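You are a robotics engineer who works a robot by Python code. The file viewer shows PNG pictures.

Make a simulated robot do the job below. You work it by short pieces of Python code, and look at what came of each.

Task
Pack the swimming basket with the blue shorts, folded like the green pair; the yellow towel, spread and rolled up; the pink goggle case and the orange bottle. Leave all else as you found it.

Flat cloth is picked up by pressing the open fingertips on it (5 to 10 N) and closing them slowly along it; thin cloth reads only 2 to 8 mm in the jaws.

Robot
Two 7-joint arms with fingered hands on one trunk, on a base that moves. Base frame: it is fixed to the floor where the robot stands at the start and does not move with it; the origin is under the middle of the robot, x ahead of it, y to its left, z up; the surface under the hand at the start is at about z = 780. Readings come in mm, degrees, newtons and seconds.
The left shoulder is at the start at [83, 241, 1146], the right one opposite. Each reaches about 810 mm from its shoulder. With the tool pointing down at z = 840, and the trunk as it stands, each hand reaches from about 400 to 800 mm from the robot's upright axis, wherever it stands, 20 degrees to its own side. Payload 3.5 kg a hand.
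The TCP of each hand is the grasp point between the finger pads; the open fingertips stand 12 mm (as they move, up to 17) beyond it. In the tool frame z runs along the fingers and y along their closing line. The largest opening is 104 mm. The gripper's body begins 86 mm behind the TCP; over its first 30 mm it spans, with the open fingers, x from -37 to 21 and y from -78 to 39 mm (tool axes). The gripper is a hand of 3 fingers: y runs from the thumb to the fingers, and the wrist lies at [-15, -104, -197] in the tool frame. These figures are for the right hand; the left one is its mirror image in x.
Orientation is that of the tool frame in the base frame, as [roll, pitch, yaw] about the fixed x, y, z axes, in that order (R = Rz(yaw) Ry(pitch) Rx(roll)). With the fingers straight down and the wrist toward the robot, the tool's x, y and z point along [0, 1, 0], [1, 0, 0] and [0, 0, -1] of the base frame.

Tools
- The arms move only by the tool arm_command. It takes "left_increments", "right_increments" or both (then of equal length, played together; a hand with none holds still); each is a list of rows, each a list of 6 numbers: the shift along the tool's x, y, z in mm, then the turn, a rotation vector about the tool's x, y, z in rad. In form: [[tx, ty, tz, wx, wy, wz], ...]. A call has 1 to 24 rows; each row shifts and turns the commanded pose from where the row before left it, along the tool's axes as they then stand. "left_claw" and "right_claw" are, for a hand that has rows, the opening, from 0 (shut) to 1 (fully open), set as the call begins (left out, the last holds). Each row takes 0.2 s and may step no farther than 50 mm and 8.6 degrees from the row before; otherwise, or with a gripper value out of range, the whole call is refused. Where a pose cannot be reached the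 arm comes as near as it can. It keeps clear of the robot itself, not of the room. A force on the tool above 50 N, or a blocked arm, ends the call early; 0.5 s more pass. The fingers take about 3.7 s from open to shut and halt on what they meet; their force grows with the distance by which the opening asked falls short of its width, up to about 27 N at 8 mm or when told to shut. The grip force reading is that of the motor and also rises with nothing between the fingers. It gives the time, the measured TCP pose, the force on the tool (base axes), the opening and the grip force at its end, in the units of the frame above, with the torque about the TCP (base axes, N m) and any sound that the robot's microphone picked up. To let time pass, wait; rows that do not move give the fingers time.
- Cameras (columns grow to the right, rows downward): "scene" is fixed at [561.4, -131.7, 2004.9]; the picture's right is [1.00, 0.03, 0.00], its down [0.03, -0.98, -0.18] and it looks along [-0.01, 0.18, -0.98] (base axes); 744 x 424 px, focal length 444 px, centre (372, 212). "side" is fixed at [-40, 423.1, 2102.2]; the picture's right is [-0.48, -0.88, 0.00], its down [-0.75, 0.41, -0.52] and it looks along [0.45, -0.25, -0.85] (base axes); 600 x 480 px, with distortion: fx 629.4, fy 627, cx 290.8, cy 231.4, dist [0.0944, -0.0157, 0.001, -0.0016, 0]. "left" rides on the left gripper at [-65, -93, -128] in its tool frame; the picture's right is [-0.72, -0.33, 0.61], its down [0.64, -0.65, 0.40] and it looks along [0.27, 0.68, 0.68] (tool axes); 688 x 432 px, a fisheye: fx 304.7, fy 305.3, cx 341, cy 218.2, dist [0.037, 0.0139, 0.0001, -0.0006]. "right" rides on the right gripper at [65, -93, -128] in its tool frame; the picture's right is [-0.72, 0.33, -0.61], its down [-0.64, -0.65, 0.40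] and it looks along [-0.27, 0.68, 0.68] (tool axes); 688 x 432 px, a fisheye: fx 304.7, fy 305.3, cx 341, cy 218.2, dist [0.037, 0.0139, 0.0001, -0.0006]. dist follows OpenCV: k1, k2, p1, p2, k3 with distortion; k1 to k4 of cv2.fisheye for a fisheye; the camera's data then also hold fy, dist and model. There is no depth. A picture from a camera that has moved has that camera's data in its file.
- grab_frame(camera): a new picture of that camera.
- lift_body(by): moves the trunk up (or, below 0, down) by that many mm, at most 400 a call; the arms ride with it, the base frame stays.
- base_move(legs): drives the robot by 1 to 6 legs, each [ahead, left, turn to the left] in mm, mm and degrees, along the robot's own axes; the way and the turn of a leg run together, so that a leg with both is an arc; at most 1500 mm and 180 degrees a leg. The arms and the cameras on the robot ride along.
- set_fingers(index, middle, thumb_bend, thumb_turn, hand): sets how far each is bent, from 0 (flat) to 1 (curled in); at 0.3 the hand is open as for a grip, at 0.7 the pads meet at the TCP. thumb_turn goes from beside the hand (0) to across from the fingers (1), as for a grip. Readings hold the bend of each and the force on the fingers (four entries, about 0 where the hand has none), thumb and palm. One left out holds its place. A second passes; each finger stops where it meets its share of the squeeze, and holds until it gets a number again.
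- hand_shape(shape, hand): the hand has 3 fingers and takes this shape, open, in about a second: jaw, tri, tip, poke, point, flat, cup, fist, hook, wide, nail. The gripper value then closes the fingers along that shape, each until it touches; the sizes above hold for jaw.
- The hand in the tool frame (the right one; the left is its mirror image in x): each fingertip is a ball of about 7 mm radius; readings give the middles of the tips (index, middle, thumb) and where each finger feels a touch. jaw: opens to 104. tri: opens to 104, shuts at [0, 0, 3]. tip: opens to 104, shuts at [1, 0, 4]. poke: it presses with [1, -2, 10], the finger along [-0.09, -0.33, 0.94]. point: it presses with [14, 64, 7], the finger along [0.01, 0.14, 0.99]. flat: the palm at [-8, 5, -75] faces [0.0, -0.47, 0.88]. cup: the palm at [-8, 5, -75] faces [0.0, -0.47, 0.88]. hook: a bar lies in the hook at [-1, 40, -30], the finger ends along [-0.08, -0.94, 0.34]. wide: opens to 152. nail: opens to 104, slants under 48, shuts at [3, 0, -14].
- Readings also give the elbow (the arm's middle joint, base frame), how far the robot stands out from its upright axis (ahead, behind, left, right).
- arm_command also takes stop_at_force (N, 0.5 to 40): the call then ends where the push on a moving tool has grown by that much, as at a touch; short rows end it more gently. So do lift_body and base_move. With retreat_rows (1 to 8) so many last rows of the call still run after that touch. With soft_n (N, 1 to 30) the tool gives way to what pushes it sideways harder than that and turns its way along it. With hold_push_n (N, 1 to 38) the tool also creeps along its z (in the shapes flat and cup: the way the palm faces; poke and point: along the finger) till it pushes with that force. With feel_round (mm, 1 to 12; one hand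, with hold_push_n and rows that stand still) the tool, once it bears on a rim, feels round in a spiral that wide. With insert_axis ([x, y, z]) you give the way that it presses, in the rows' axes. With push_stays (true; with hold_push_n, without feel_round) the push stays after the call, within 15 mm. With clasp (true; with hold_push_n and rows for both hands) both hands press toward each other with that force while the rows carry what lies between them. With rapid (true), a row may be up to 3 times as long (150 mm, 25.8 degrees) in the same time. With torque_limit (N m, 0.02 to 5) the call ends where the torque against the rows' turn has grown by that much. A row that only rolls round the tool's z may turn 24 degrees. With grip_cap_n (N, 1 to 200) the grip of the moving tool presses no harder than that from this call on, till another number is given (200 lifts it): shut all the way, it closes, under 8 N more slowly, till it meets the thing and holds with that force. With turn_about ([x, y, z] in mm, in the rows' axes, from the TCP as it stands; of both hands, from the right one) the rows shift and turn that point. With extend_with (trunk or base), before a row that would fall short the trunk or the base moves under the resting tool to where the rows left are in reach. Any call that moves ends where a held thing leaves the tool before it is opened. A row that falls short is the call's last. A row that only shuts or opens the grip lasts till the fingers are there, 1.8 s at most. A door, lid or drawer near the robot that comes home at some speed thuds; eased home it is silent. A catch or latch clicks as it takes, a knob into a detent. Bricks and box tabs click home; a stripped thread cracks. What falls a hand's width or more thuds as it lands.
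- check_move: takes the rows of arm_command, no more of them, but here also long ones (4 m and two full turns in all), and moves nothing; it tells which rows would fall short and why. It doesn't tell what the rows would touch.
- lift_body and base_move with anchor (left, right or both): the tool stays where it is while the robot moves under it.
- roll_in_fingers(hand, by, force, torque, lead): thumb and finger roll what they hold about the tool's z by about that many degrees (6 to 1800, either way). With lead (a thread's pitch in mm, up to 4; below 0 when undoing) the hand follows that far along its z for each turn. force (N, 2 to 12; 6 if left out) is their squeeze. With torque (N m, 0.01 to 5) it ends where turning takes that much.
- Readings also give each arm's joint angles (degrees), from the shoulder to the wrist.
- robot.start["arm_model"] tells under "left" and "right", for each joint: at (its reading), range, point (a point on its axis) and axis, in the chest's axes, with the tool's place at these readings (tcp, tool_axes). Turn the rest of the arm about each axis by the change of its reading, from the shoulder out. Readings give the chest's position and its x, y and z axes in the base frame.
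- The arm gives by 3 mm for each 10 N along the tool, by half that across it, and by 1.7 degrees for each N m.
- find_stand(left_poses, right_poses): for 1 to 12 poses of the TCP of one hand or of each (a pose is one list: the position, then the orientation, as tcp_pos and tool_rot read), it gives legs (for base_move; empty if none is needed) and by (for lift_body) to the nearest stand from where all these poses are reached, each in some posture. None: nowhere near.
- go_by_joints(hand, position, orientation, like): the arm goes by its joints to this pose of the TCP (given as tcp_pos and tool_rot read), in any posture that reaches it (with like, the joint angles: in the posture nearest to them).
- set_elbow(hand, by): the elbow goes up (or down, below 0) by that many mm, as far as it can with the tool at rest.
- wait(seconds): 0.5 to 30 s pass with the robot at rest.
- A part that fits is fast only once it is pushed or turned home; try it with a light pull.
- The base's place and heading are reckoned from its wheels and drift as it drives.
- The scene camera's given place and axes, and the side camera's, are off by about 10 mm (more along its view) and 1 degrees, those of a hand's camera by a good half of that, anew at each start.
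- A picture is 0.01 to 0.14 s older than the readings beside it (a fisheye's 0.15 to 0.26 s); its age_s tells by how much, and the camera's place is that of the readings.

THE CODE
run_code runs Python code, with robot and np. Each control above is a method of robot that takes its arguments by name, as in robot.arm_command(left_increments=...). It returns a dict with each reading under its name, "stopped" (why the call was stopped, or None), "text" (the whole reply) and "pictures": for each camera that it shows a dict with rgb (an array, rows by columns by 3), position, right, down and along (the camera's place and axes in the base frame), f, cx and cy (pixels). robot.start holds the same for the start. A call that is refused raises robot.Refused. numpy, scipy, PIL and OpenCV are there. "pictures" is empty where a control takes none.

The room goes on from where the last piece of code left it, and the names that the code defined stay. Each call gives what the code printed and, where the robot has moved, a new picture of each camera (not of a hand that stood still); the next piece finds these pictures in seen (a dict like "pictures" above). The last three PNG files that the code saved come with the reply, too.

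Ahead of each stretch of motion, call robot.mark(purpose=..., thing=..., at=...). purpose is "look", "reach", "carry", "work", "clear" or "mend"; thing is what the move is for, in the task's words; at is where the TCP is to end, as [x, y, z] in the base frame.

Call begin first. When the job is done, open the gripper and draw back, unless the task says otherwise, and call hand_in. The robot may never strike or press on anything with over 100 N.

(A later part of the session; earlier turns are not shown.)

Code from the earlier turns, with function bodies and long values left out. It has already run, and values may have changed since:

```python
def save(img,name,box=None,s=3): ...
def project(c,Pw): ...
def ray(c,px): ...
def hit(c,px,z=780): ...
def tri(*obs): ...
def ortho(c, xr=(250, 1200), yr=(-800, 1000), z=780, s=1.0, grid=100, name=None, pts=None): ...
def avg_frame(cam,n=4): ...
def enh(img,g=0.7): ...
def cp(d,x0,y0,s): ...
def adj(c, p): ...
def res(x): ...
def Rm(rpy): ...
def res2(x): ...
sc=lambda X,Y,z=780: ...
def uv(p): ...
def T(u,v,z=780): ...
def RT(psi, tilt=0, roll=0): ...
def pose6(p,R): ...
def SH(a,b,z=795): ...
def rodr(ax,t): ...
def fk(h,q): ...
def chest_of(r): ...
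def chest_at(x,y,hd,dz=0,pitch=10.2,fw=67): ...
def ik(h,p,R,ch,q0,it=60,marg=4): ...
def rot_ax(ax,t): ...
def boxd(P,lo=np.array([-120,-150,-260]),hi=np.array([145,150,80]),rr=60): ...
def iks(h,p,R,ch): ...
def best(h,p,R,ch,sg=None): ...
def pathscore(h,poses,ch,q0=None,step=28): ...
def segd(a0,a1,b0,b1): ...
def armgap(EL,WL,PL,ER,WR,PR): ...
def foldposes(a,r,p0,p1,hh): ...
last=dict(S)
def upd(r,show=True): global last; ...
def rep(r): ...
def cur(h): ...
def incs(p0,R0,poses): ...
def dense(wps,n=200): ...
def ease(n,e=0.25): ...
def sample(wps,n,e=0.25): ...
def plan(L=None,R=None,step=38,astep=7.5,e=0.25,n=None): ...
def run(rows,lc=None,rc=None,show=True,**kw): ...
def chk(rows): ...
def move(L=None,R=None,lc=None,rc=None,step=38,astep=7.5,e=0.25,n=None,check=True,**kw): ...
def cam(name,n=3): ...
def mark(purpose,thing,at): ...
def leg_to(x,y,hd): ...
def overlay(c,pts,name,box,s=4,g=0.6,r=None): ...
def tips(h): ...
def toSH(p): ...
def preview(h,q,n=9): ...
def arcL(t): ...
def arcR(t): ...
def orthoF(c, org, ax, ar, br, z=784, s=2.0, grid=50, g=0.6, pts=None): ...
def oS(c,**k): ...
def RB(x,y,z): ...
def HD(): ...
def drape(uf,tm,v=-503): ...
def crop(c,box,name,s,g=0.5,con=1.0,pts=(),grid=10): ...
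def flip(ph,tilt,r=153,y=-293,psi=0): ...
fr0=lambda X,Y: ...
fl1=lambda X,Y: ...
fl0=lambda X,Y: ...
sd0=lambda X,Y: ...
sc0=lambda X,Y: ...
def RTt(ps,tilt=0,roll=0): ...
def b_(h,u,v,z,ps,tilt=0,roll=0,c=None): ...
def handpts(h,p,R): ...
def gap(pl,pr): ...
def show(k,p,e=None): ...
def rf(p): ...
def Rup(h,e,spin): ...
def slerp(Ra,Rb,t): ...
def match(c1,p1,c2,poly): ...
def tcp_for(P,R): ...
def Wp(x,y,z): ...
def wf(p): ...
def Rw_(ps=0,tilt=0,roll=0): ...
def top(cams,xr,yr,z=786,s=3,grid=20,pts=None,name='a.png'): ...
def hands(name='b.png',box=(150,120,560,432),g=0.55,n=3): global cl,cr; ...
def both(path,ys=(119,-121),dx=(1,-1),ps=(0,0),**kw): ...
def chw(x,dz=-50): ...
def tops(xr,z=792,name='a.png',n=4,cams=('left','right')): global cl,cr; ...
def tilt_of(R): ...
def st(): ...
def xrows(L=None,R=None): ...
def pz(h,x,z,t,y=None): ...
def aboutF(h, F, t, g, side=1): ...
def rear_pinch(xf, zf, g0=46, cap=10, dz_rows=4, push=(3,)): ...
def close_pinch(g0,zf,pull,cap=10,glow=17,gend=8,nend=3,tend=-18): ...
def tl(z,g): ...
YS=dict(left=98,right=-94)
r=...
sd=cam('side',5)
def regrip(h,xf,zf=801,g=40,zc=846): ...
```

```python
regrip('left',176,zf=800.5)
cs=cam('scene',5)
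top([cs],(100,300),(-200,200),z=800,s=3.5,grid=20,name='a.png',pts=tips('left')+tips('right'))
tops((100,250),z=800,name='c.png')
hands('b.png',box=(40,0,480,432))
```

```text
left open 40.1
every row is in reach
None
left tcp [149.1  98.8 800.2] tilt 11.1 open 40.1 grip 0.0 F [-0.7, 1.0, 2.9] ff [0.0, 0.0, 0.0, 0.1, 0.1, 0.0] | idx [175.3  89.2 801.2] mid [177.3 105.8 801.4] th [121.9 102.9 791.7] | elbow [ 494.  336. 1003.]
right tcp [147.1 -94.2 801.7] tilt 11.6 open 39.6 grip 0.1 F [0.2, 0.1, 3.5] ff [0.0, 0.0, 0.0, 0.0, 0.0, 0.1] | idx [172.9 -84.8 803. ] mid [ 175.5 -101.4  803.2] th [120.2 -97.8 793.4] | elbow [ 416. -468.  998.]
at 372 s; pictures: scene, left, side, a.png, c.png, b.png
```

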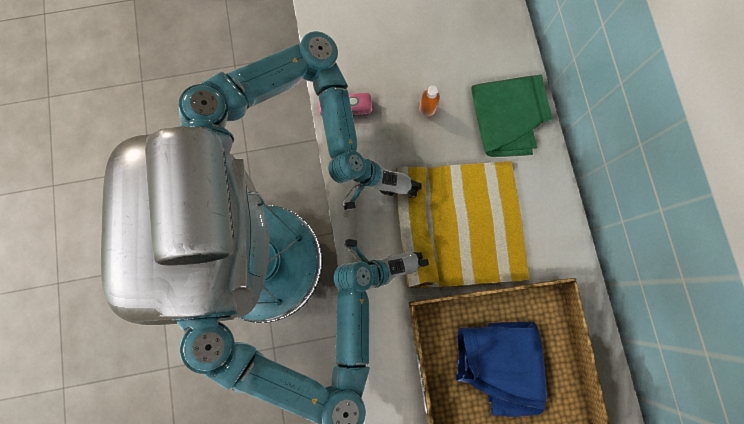

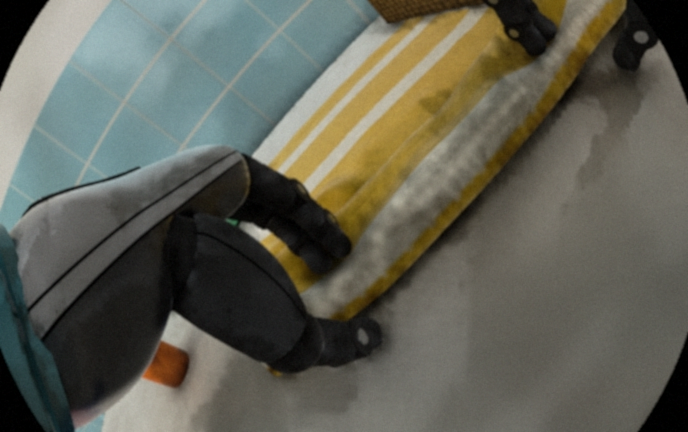

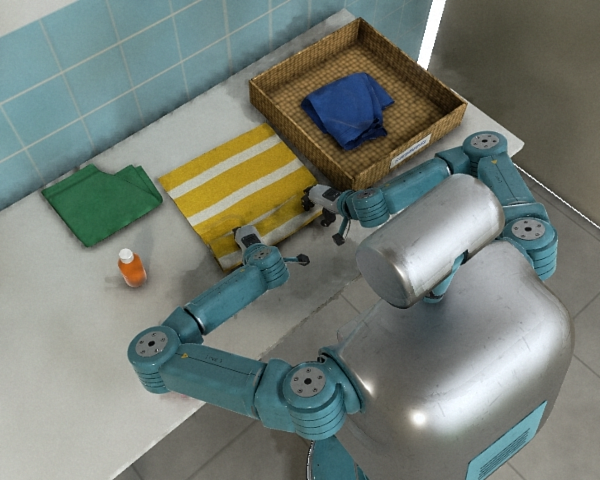

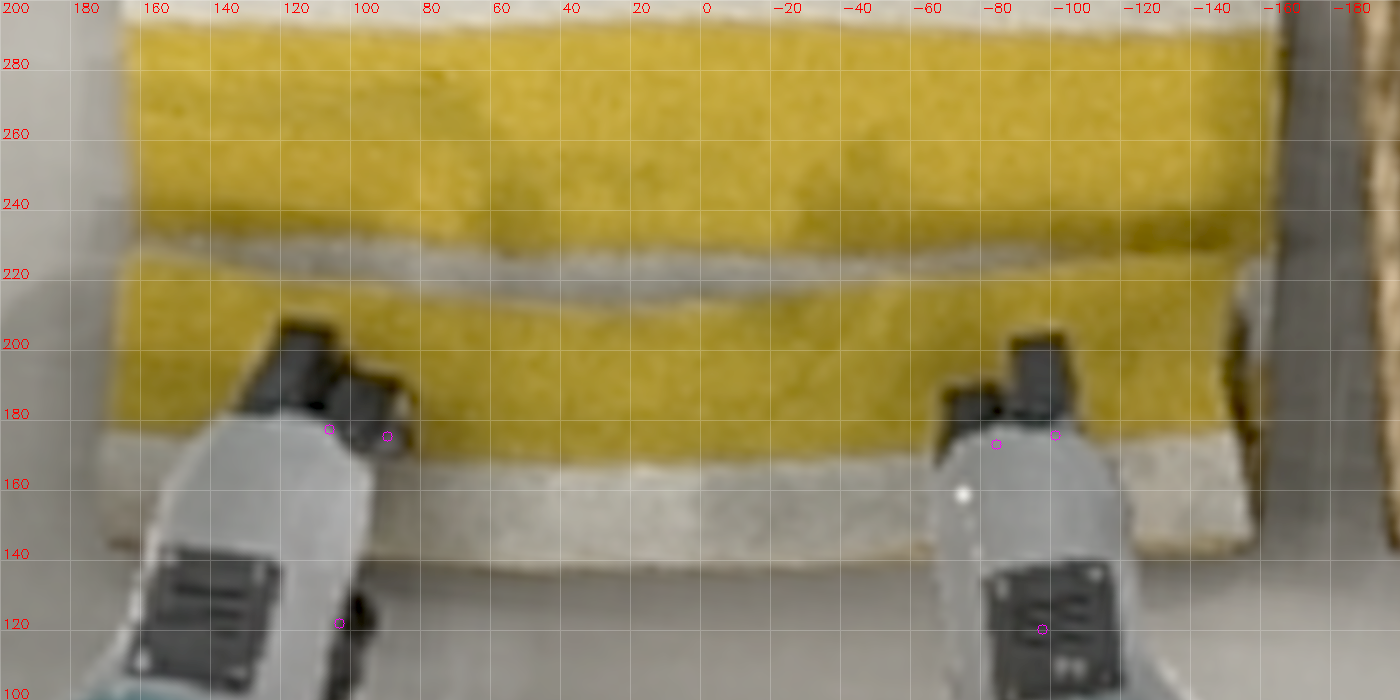

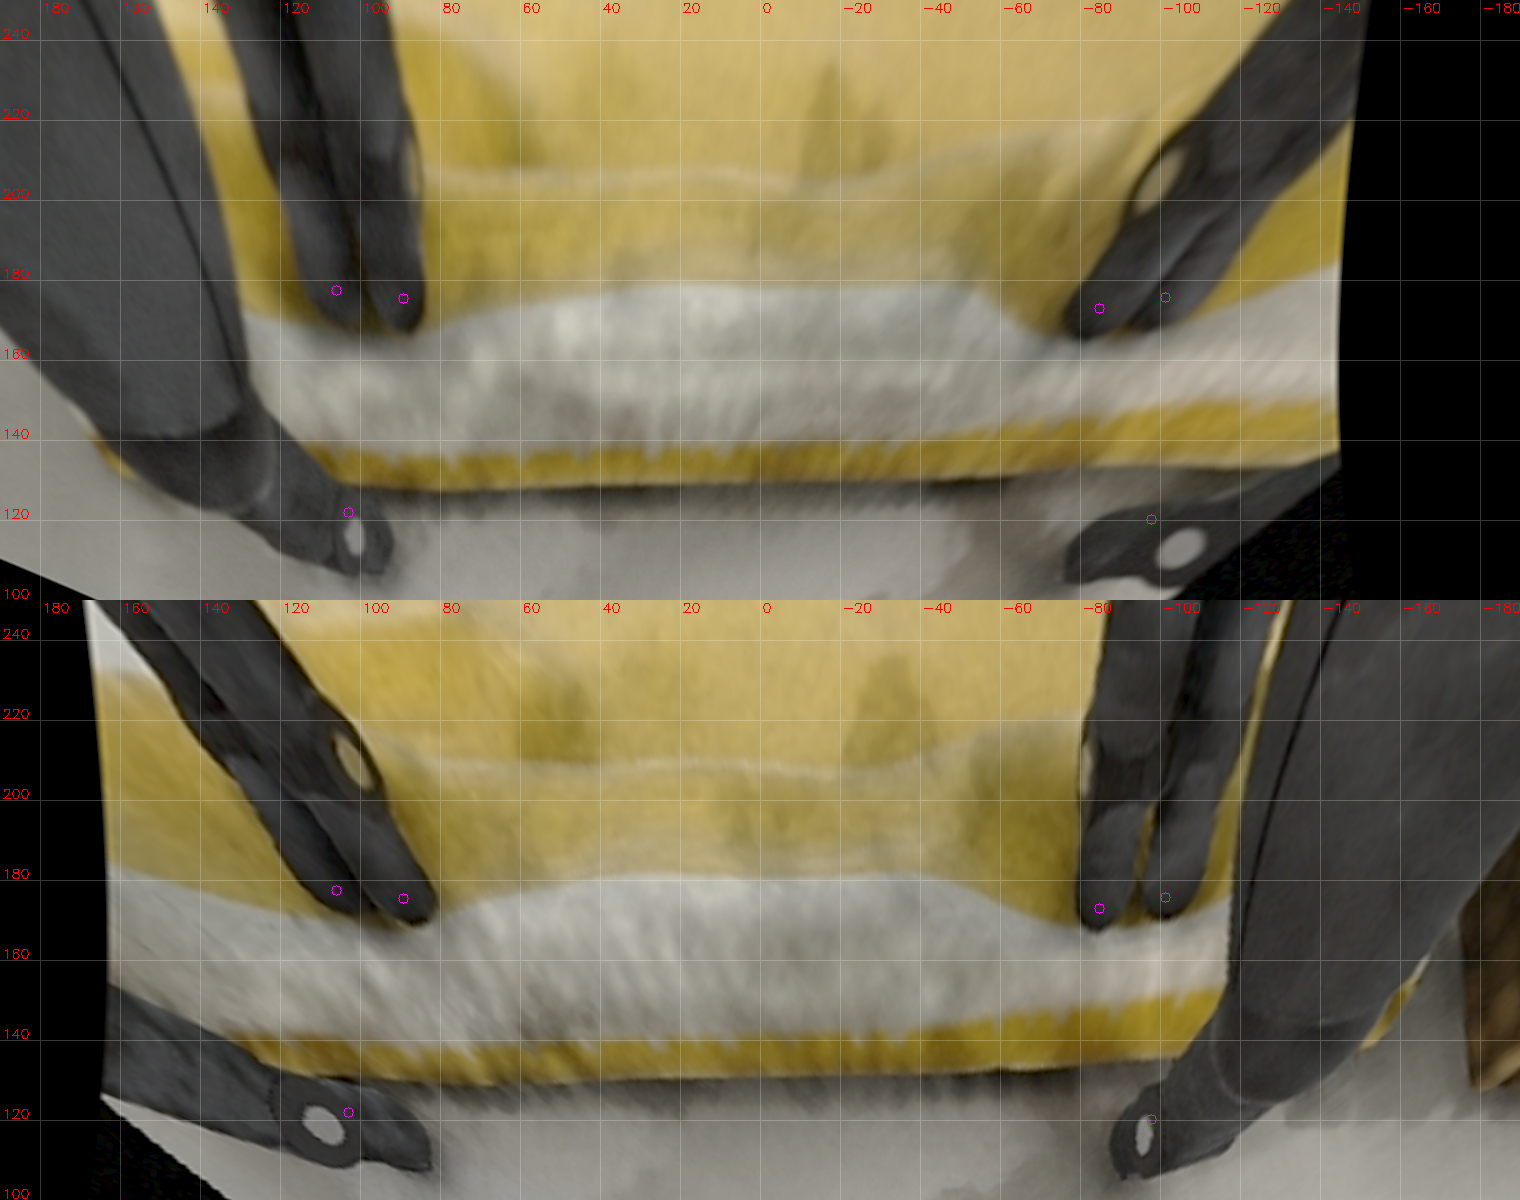

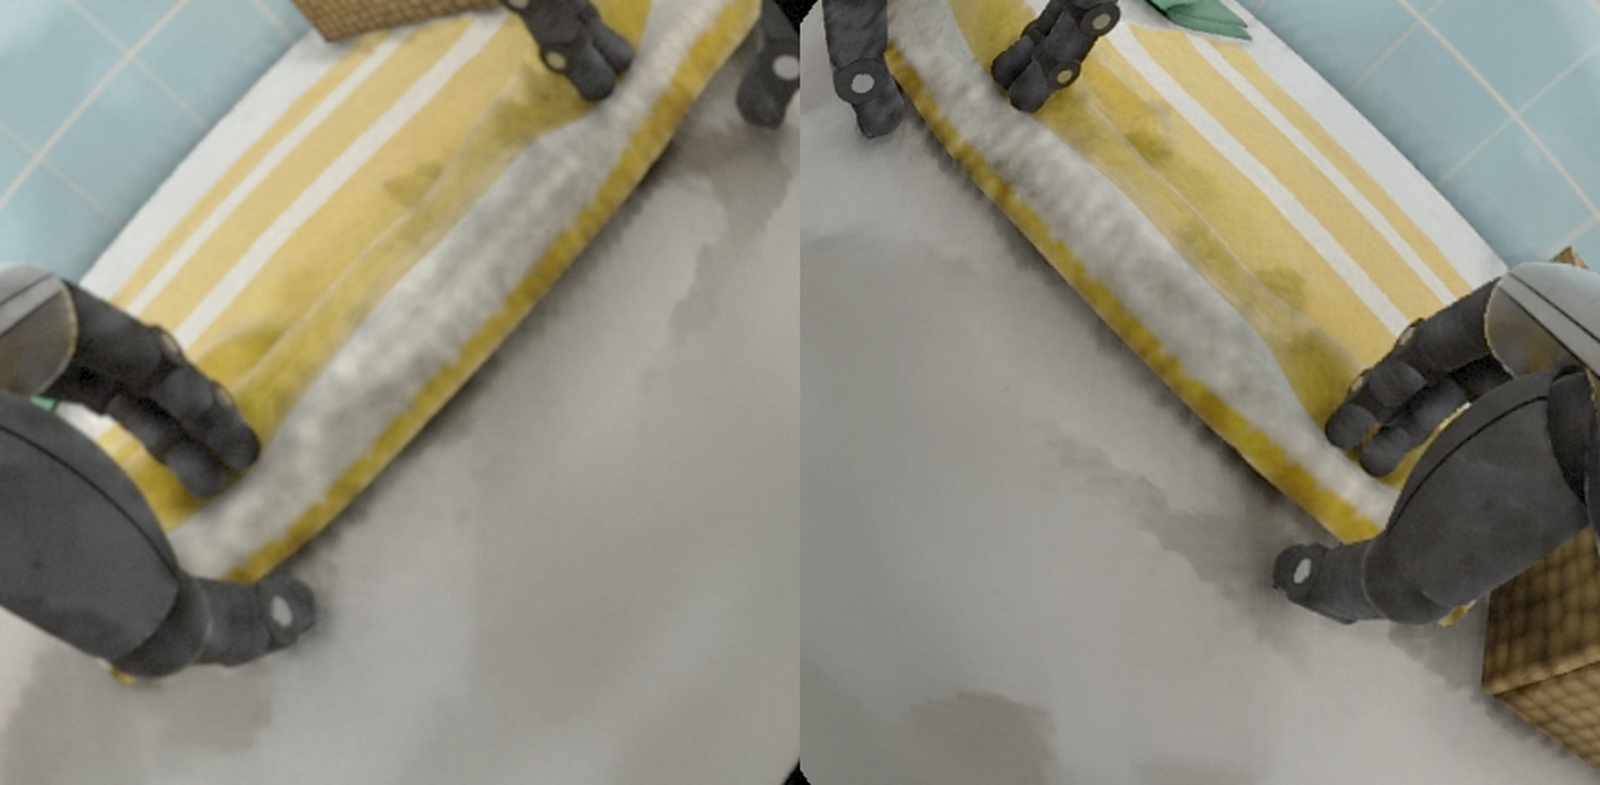

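```python
def pinch_rear(dz=-0.7):
    F={h:wf((tips(h)[0]+tips(h)[1])/2)[[0,2]] for h in YS}
    W={}
    for h in YS:
        g=last[h+'_opening']; zf=F[h][1]+dz; seq=[]
        for i in range(4): g-=5.6; seq.append((g,min(tl(zf,g),tilt_of(cur(h)[1])+3*(i+1)),0))
        t=seq[-1][1]
        for i in range(9):
            g=max(g-5.6,6); t=max(t-(4 if i==0 else 8),-20); seq.append((g,t,0.2*i))
        W[h]=[aboutF(h,(F[h][0],zf+d),t,g) for g,t,d in seq]
    rows=xrows(W['left'],W['right'])
    mark('work','yellow towel',W['left'][-1][0])
    if chk(rows): r=run(rows,0,0,show=False); print(r['stopped'])
    st()
pinch_rear()
tops((100,250),z=805,name='c.png')
hands('b.png',box=(40,0,480,432))
```

```text
every row is in reach
None
left tcp [168.2  98.  808.7] tilt -19.9 open 0.0 grip 26.5 F [0.4, -1.0, 0.6] ff [0.0, 0.0, 0.0, 0.0, 0.0, 0.0] | idx [168.   92.2 804.7] mid [169.8 108.4 803.4] th [152.2  99.  811.6] | elbow [ 526.  284. 1039.]
right tcp [165.8 -93.7 810.2] tilt -20.1 open 0.0 grip 26.8 F [0.3, 1.7, 1.0] ff [0.0, 0.1, 0.1, 0.1, 0.0, 0.1] | idx [167.1 -87.5 805. ] mid [ 170.1 -104.5  806.5] th [150.6 -95.7 812. ] | elbow [ 457. -425. 1037.]
at 375 s; pictures: scene, right, left, side, c.png, b.png
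```

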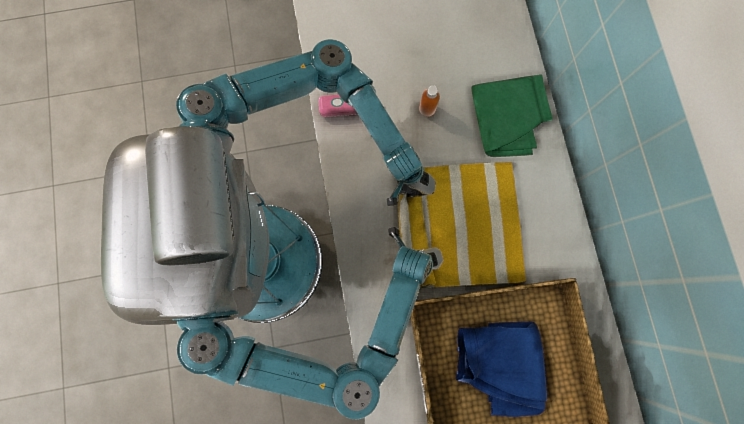

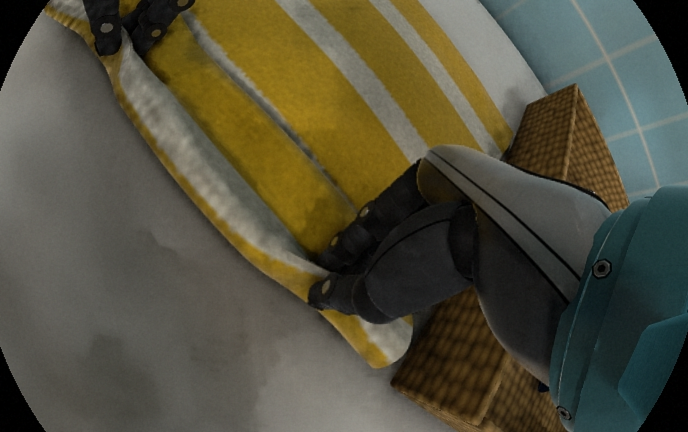

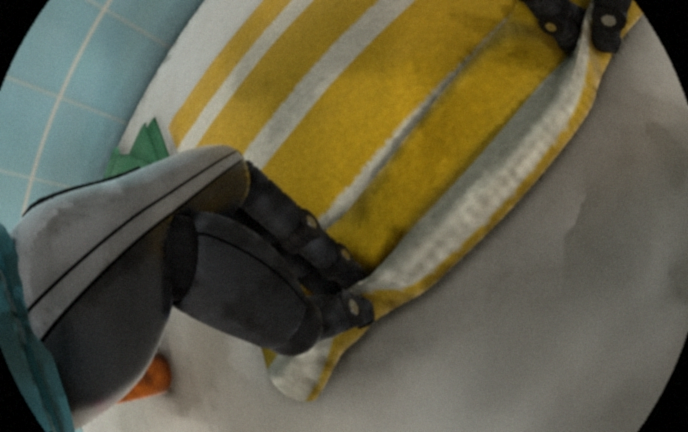

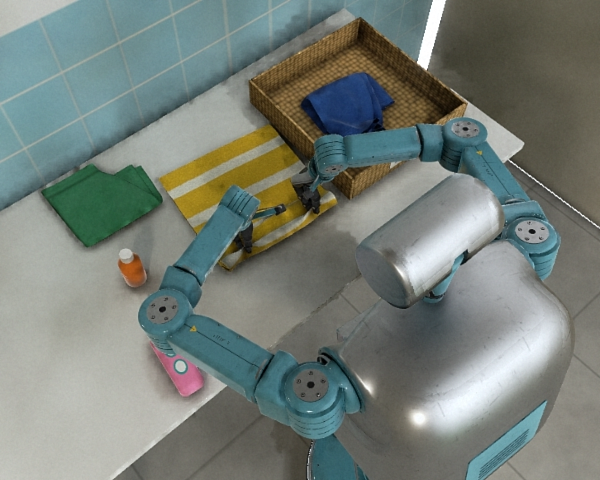

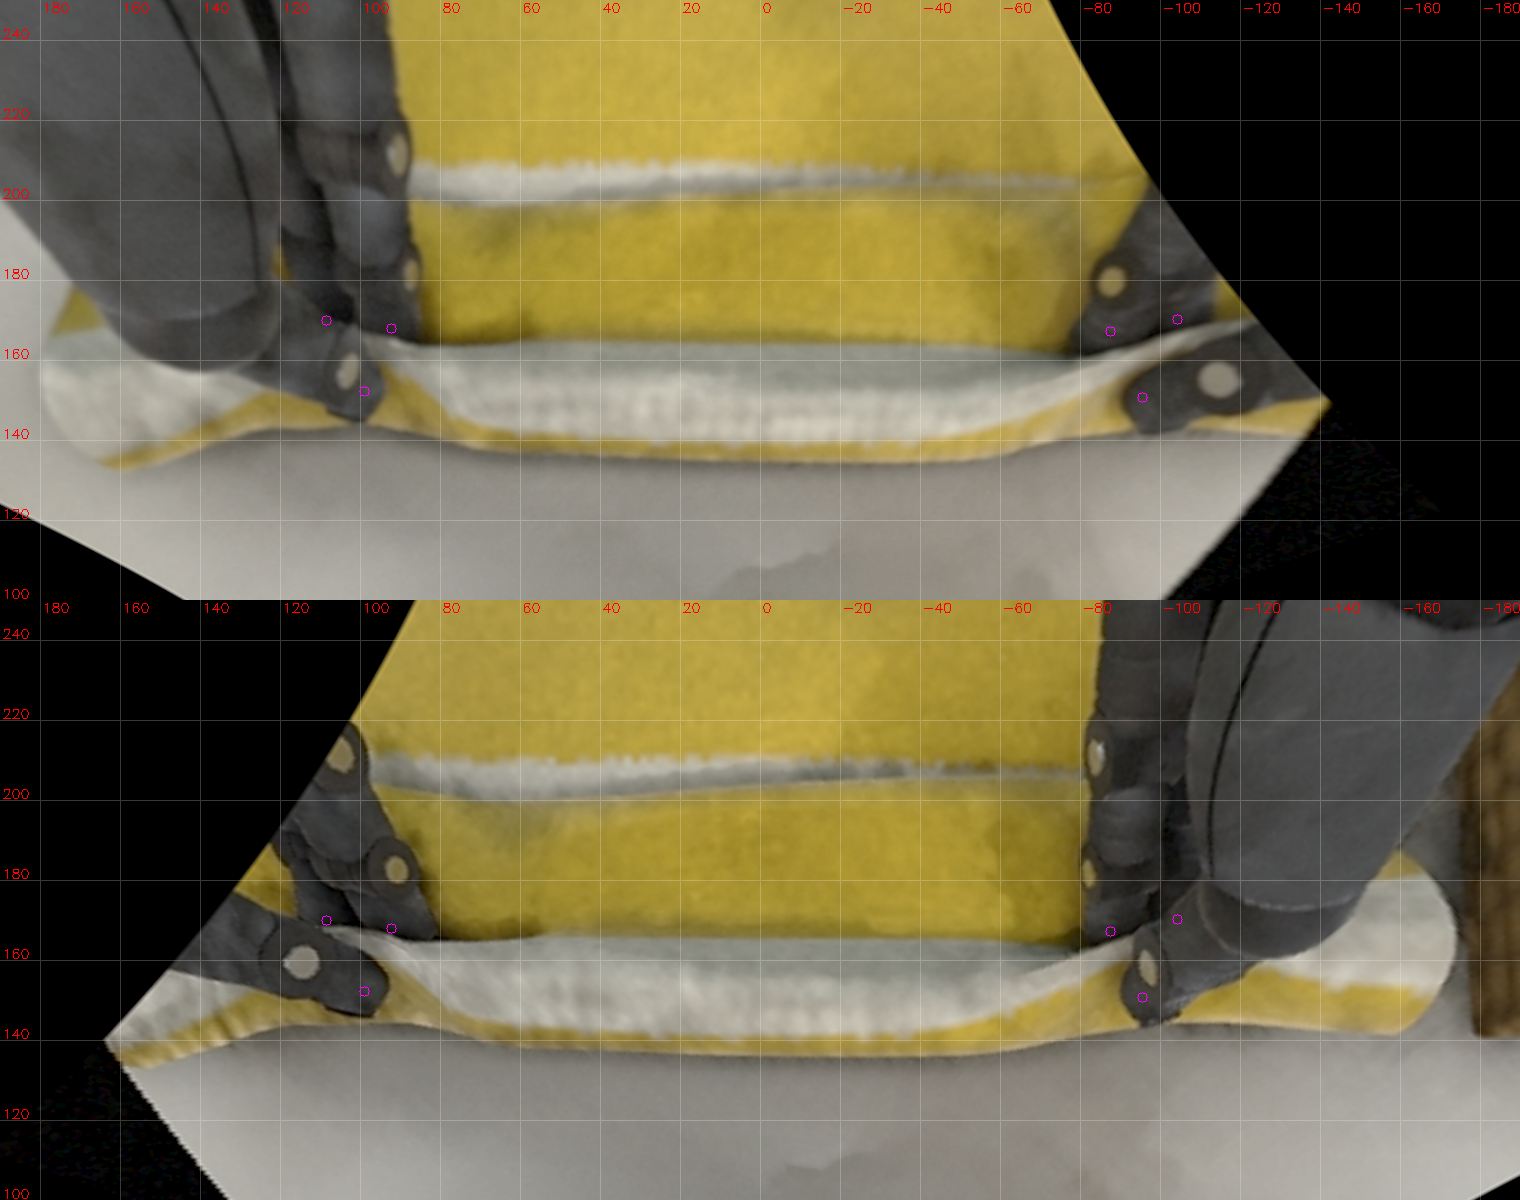

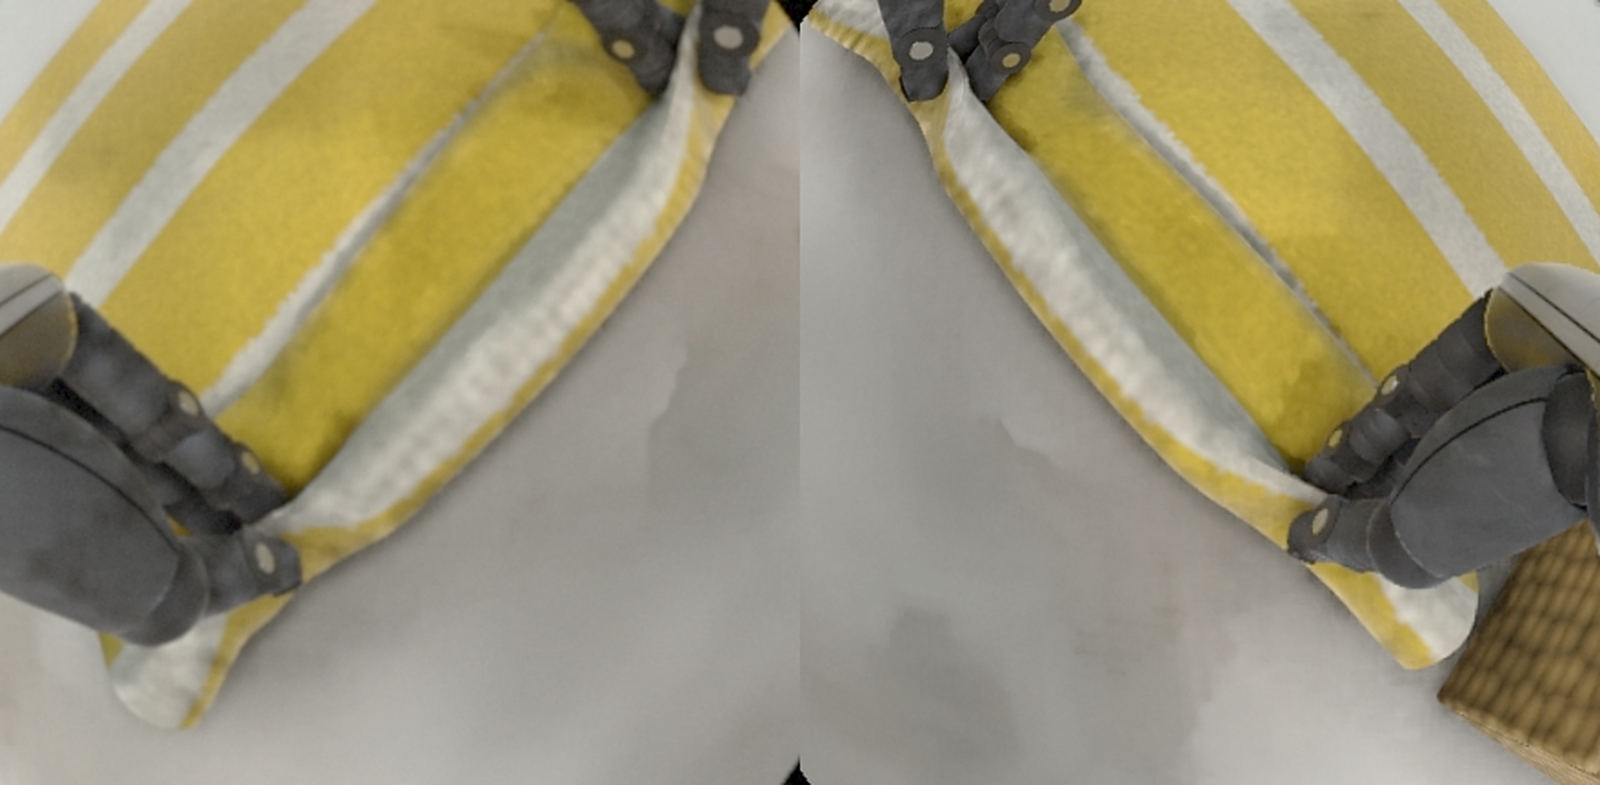

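```python
mark('work','yellow towel',Wp(190,99,820))
r=move([pz('left',146,819,-29,98.5),pz('left',152,829,-41,99),pz('left',176,828,-48,99),pz('left',190,819,-48,99)],[pz('right',144,820,-29,-94.2),pz('right',150,830,-41,-94.7),pz('right',175,829,-48,-94.7),pz('right',189,820,-48,-94.7)],n=12,show=False)
print(r['stopped']);st()
sd=cam('side',5); crop(sd,(190,160,360,290),'a.png',7,g=0.7)
tops((110,260),z=805,name='c.png')
hands('b.png',box=(40,0,480,432))
```

```text
every row is in reach
None
left tcp [190.   98.  819.1] tilt -48.1 open 0.0 grip 26.7 F [0.2, -1.8, 0.4] ff [0.0, 0.2, 0.1, 0.1, 0.1, 0.0] | idx [187.8  92.5 815.3] mid [189.8 109.2 815.8] th [176.   98.1 829.2] | elbow [ 539.  154. 1052.]
right tcp [188.9 -94.4 820.3] tilt -48.1 open 0.0 grip 26.9 F [0.7, 1.1, -0.7] ff [0.0, 0.0, 0.0, 0.0, 0.0, 0.1] | idx [187.8 -89.6 816. ] mid [ 190.4 -105.3  816.2] th [174.4 -96.3 828.5] | elbow [ 495. -302. 1051.]
at 387 s; pictures: scene, right, left, side, a.png, c.png, b.png
```

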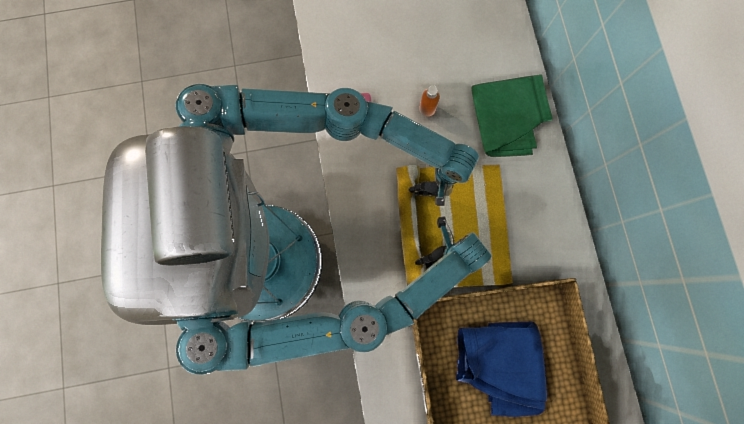

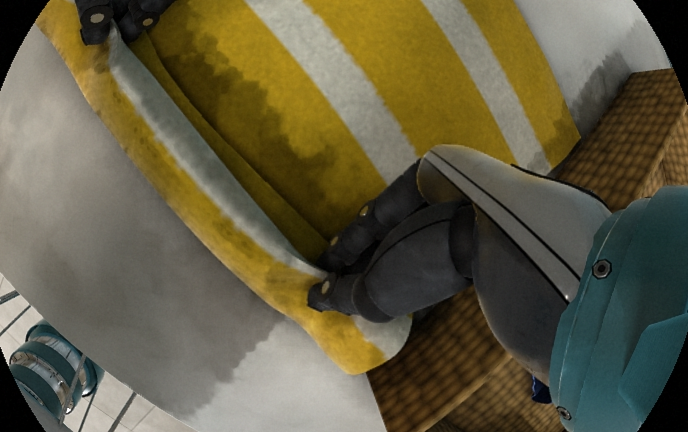

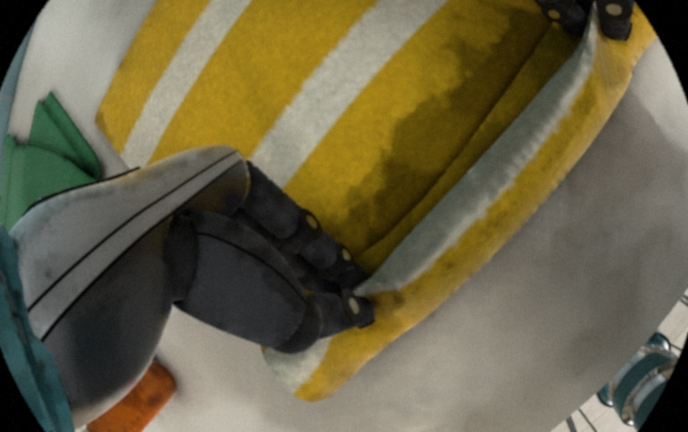

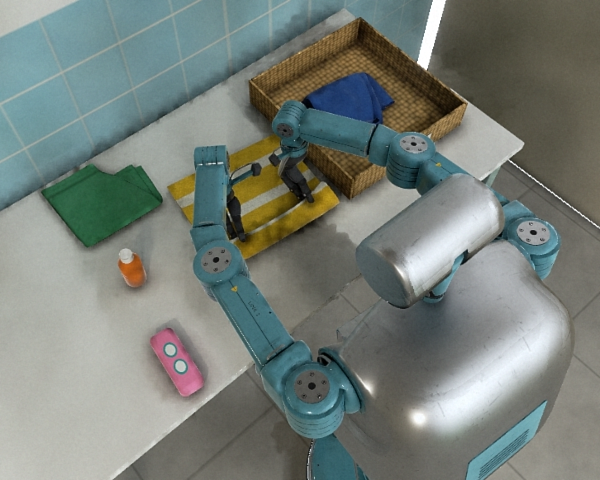

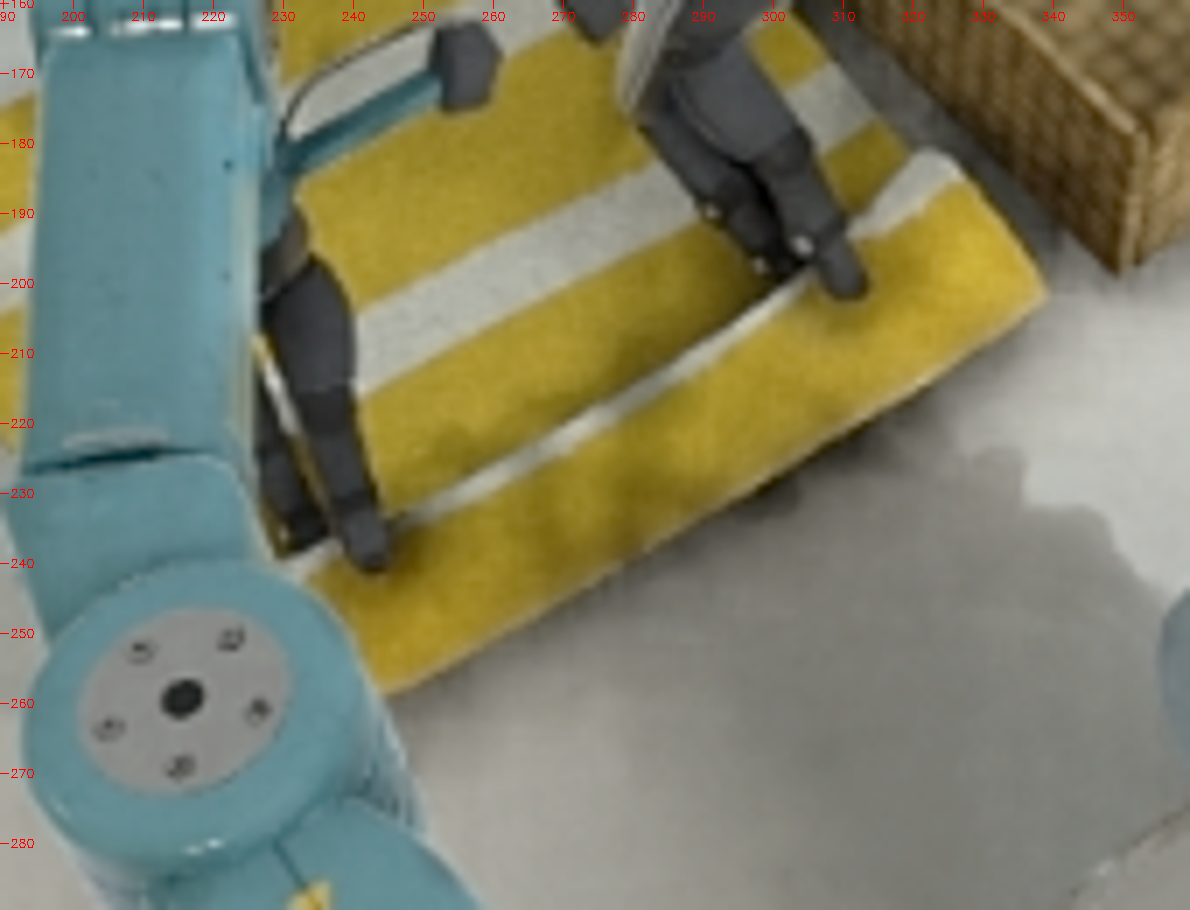

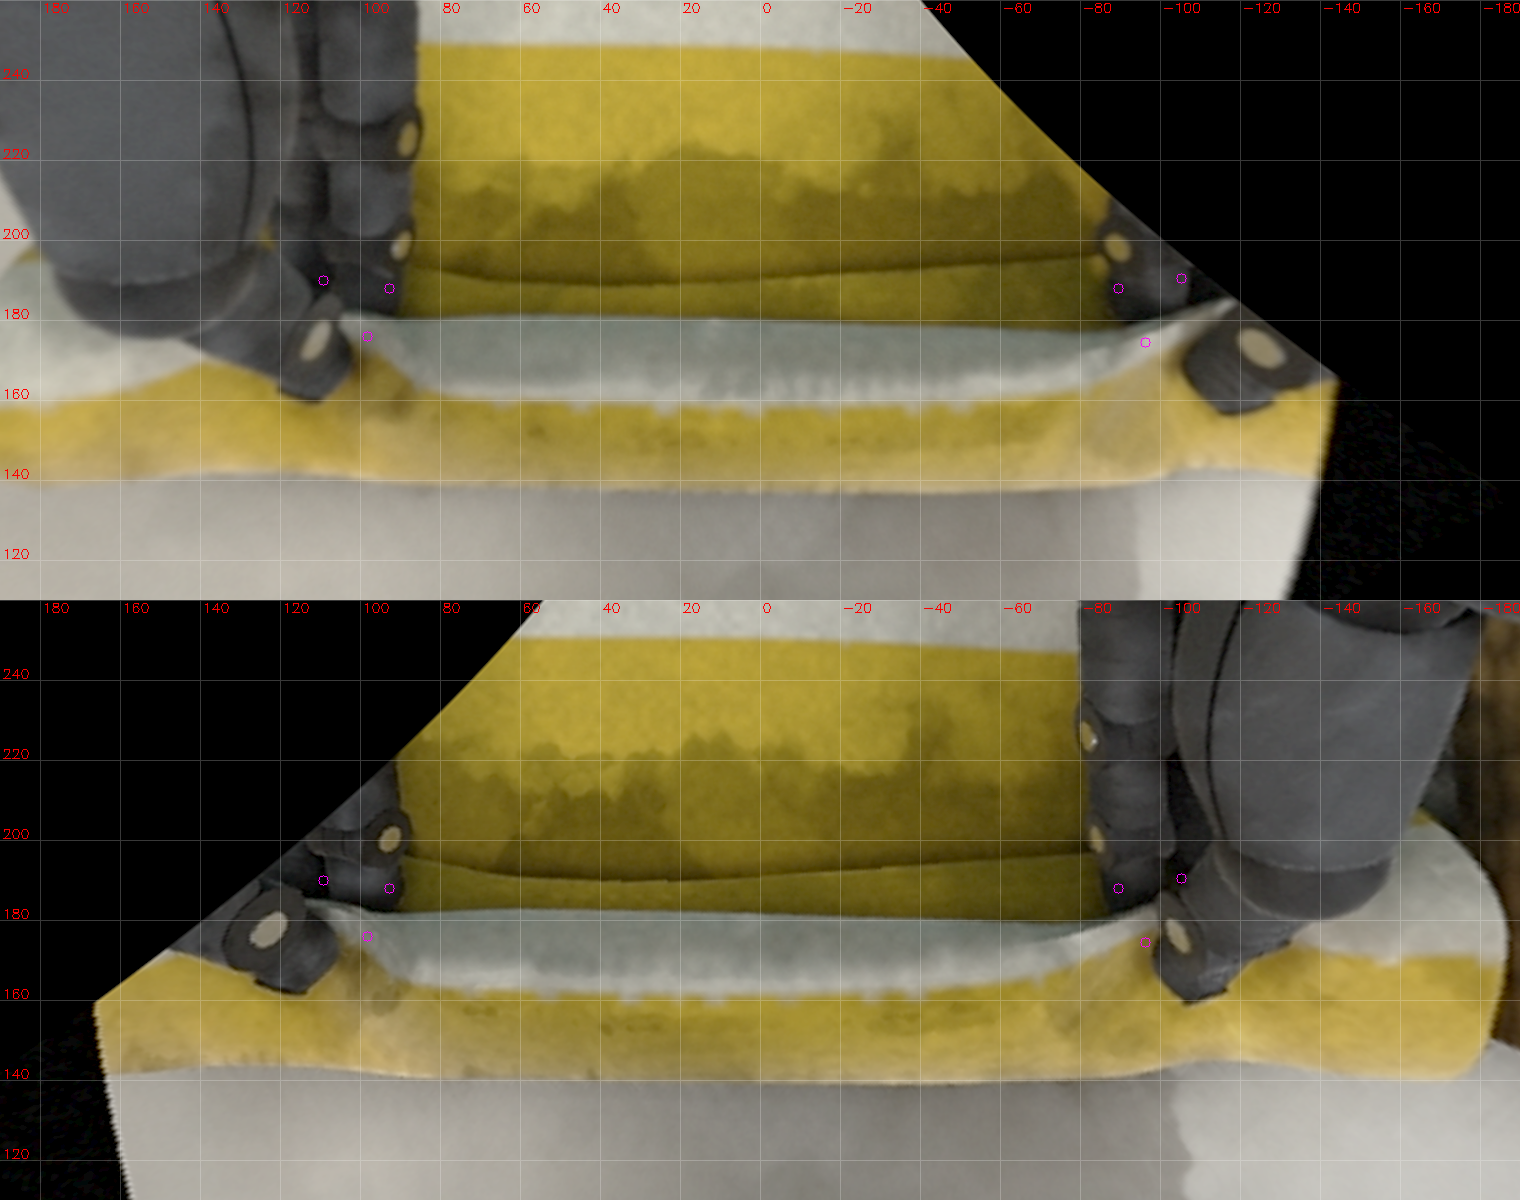

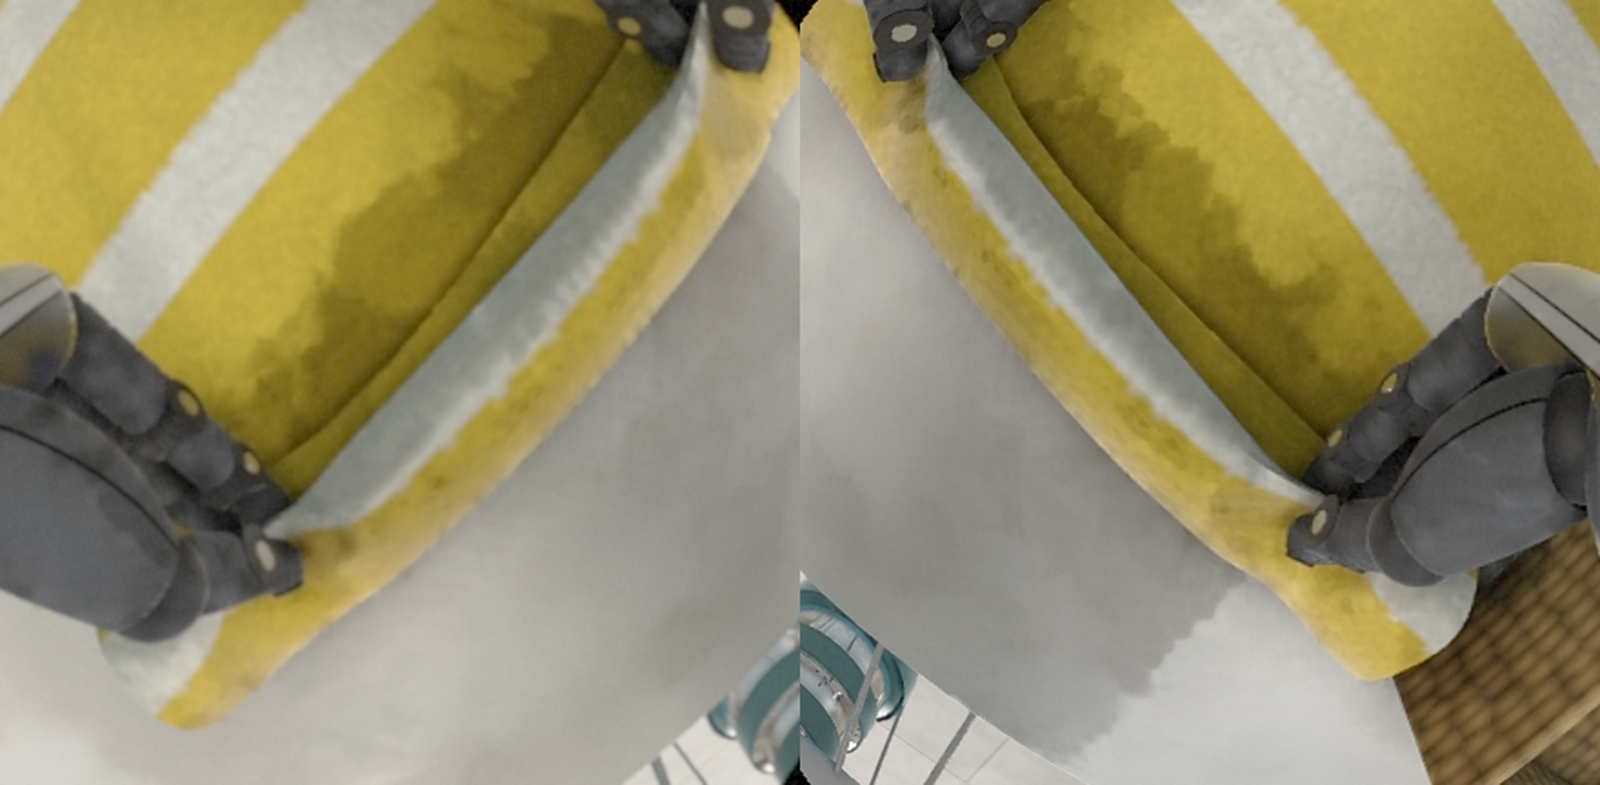

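```python
mark('work','yellow towel',Wp(218,99,812))
r=move([pz('left',206,818,-43,98),pz('left',218,811,-39,98)],[pz('right',205,819,-43,-94.4),pz('right',217,812,-39,-94.4)],n=5,show=False)
print(r['stopped'],r['t']);st()
sd=cam('side',5); crop(sd,(180,150,350,280),'a.png',7,g=0.7)
tops((120,270),z=805,name='c.png')
hands('b.png',box=(40,0,480,432))
```

```text
every row is in reach
None 389.2
left tcp [218.2  98.3 811.1] tilt -39.2 open 0.0 grip 27.0 F [-0.1, -2.5, 0.5] ff [0.0, 0.0, 0.0, 0.1, 0.0, 0.0] | idx [216.6  92.8 807.1] mid [217.  109.7 806.3] th [203.7  99.3 817.6] | elbow [ 541.  166. 1051.]
right tcp [217.3 -94.4 811.6] tilt -39.3 open 0.0 grip 26.9 F [-0.1, 1.8, 1.5] ff [0.0, 0.1, 0.0, 0.0, 0.1, 0.0] | idx [216.8 -89.5 807.3] mid [ 219.1 -105.2  807.9] th [202.9 -96.6 816.4] | elbow [ 494. -313. 1050.]
at 390 s; pictures: scene, right, left, side, a.png, c.png, b.png
```

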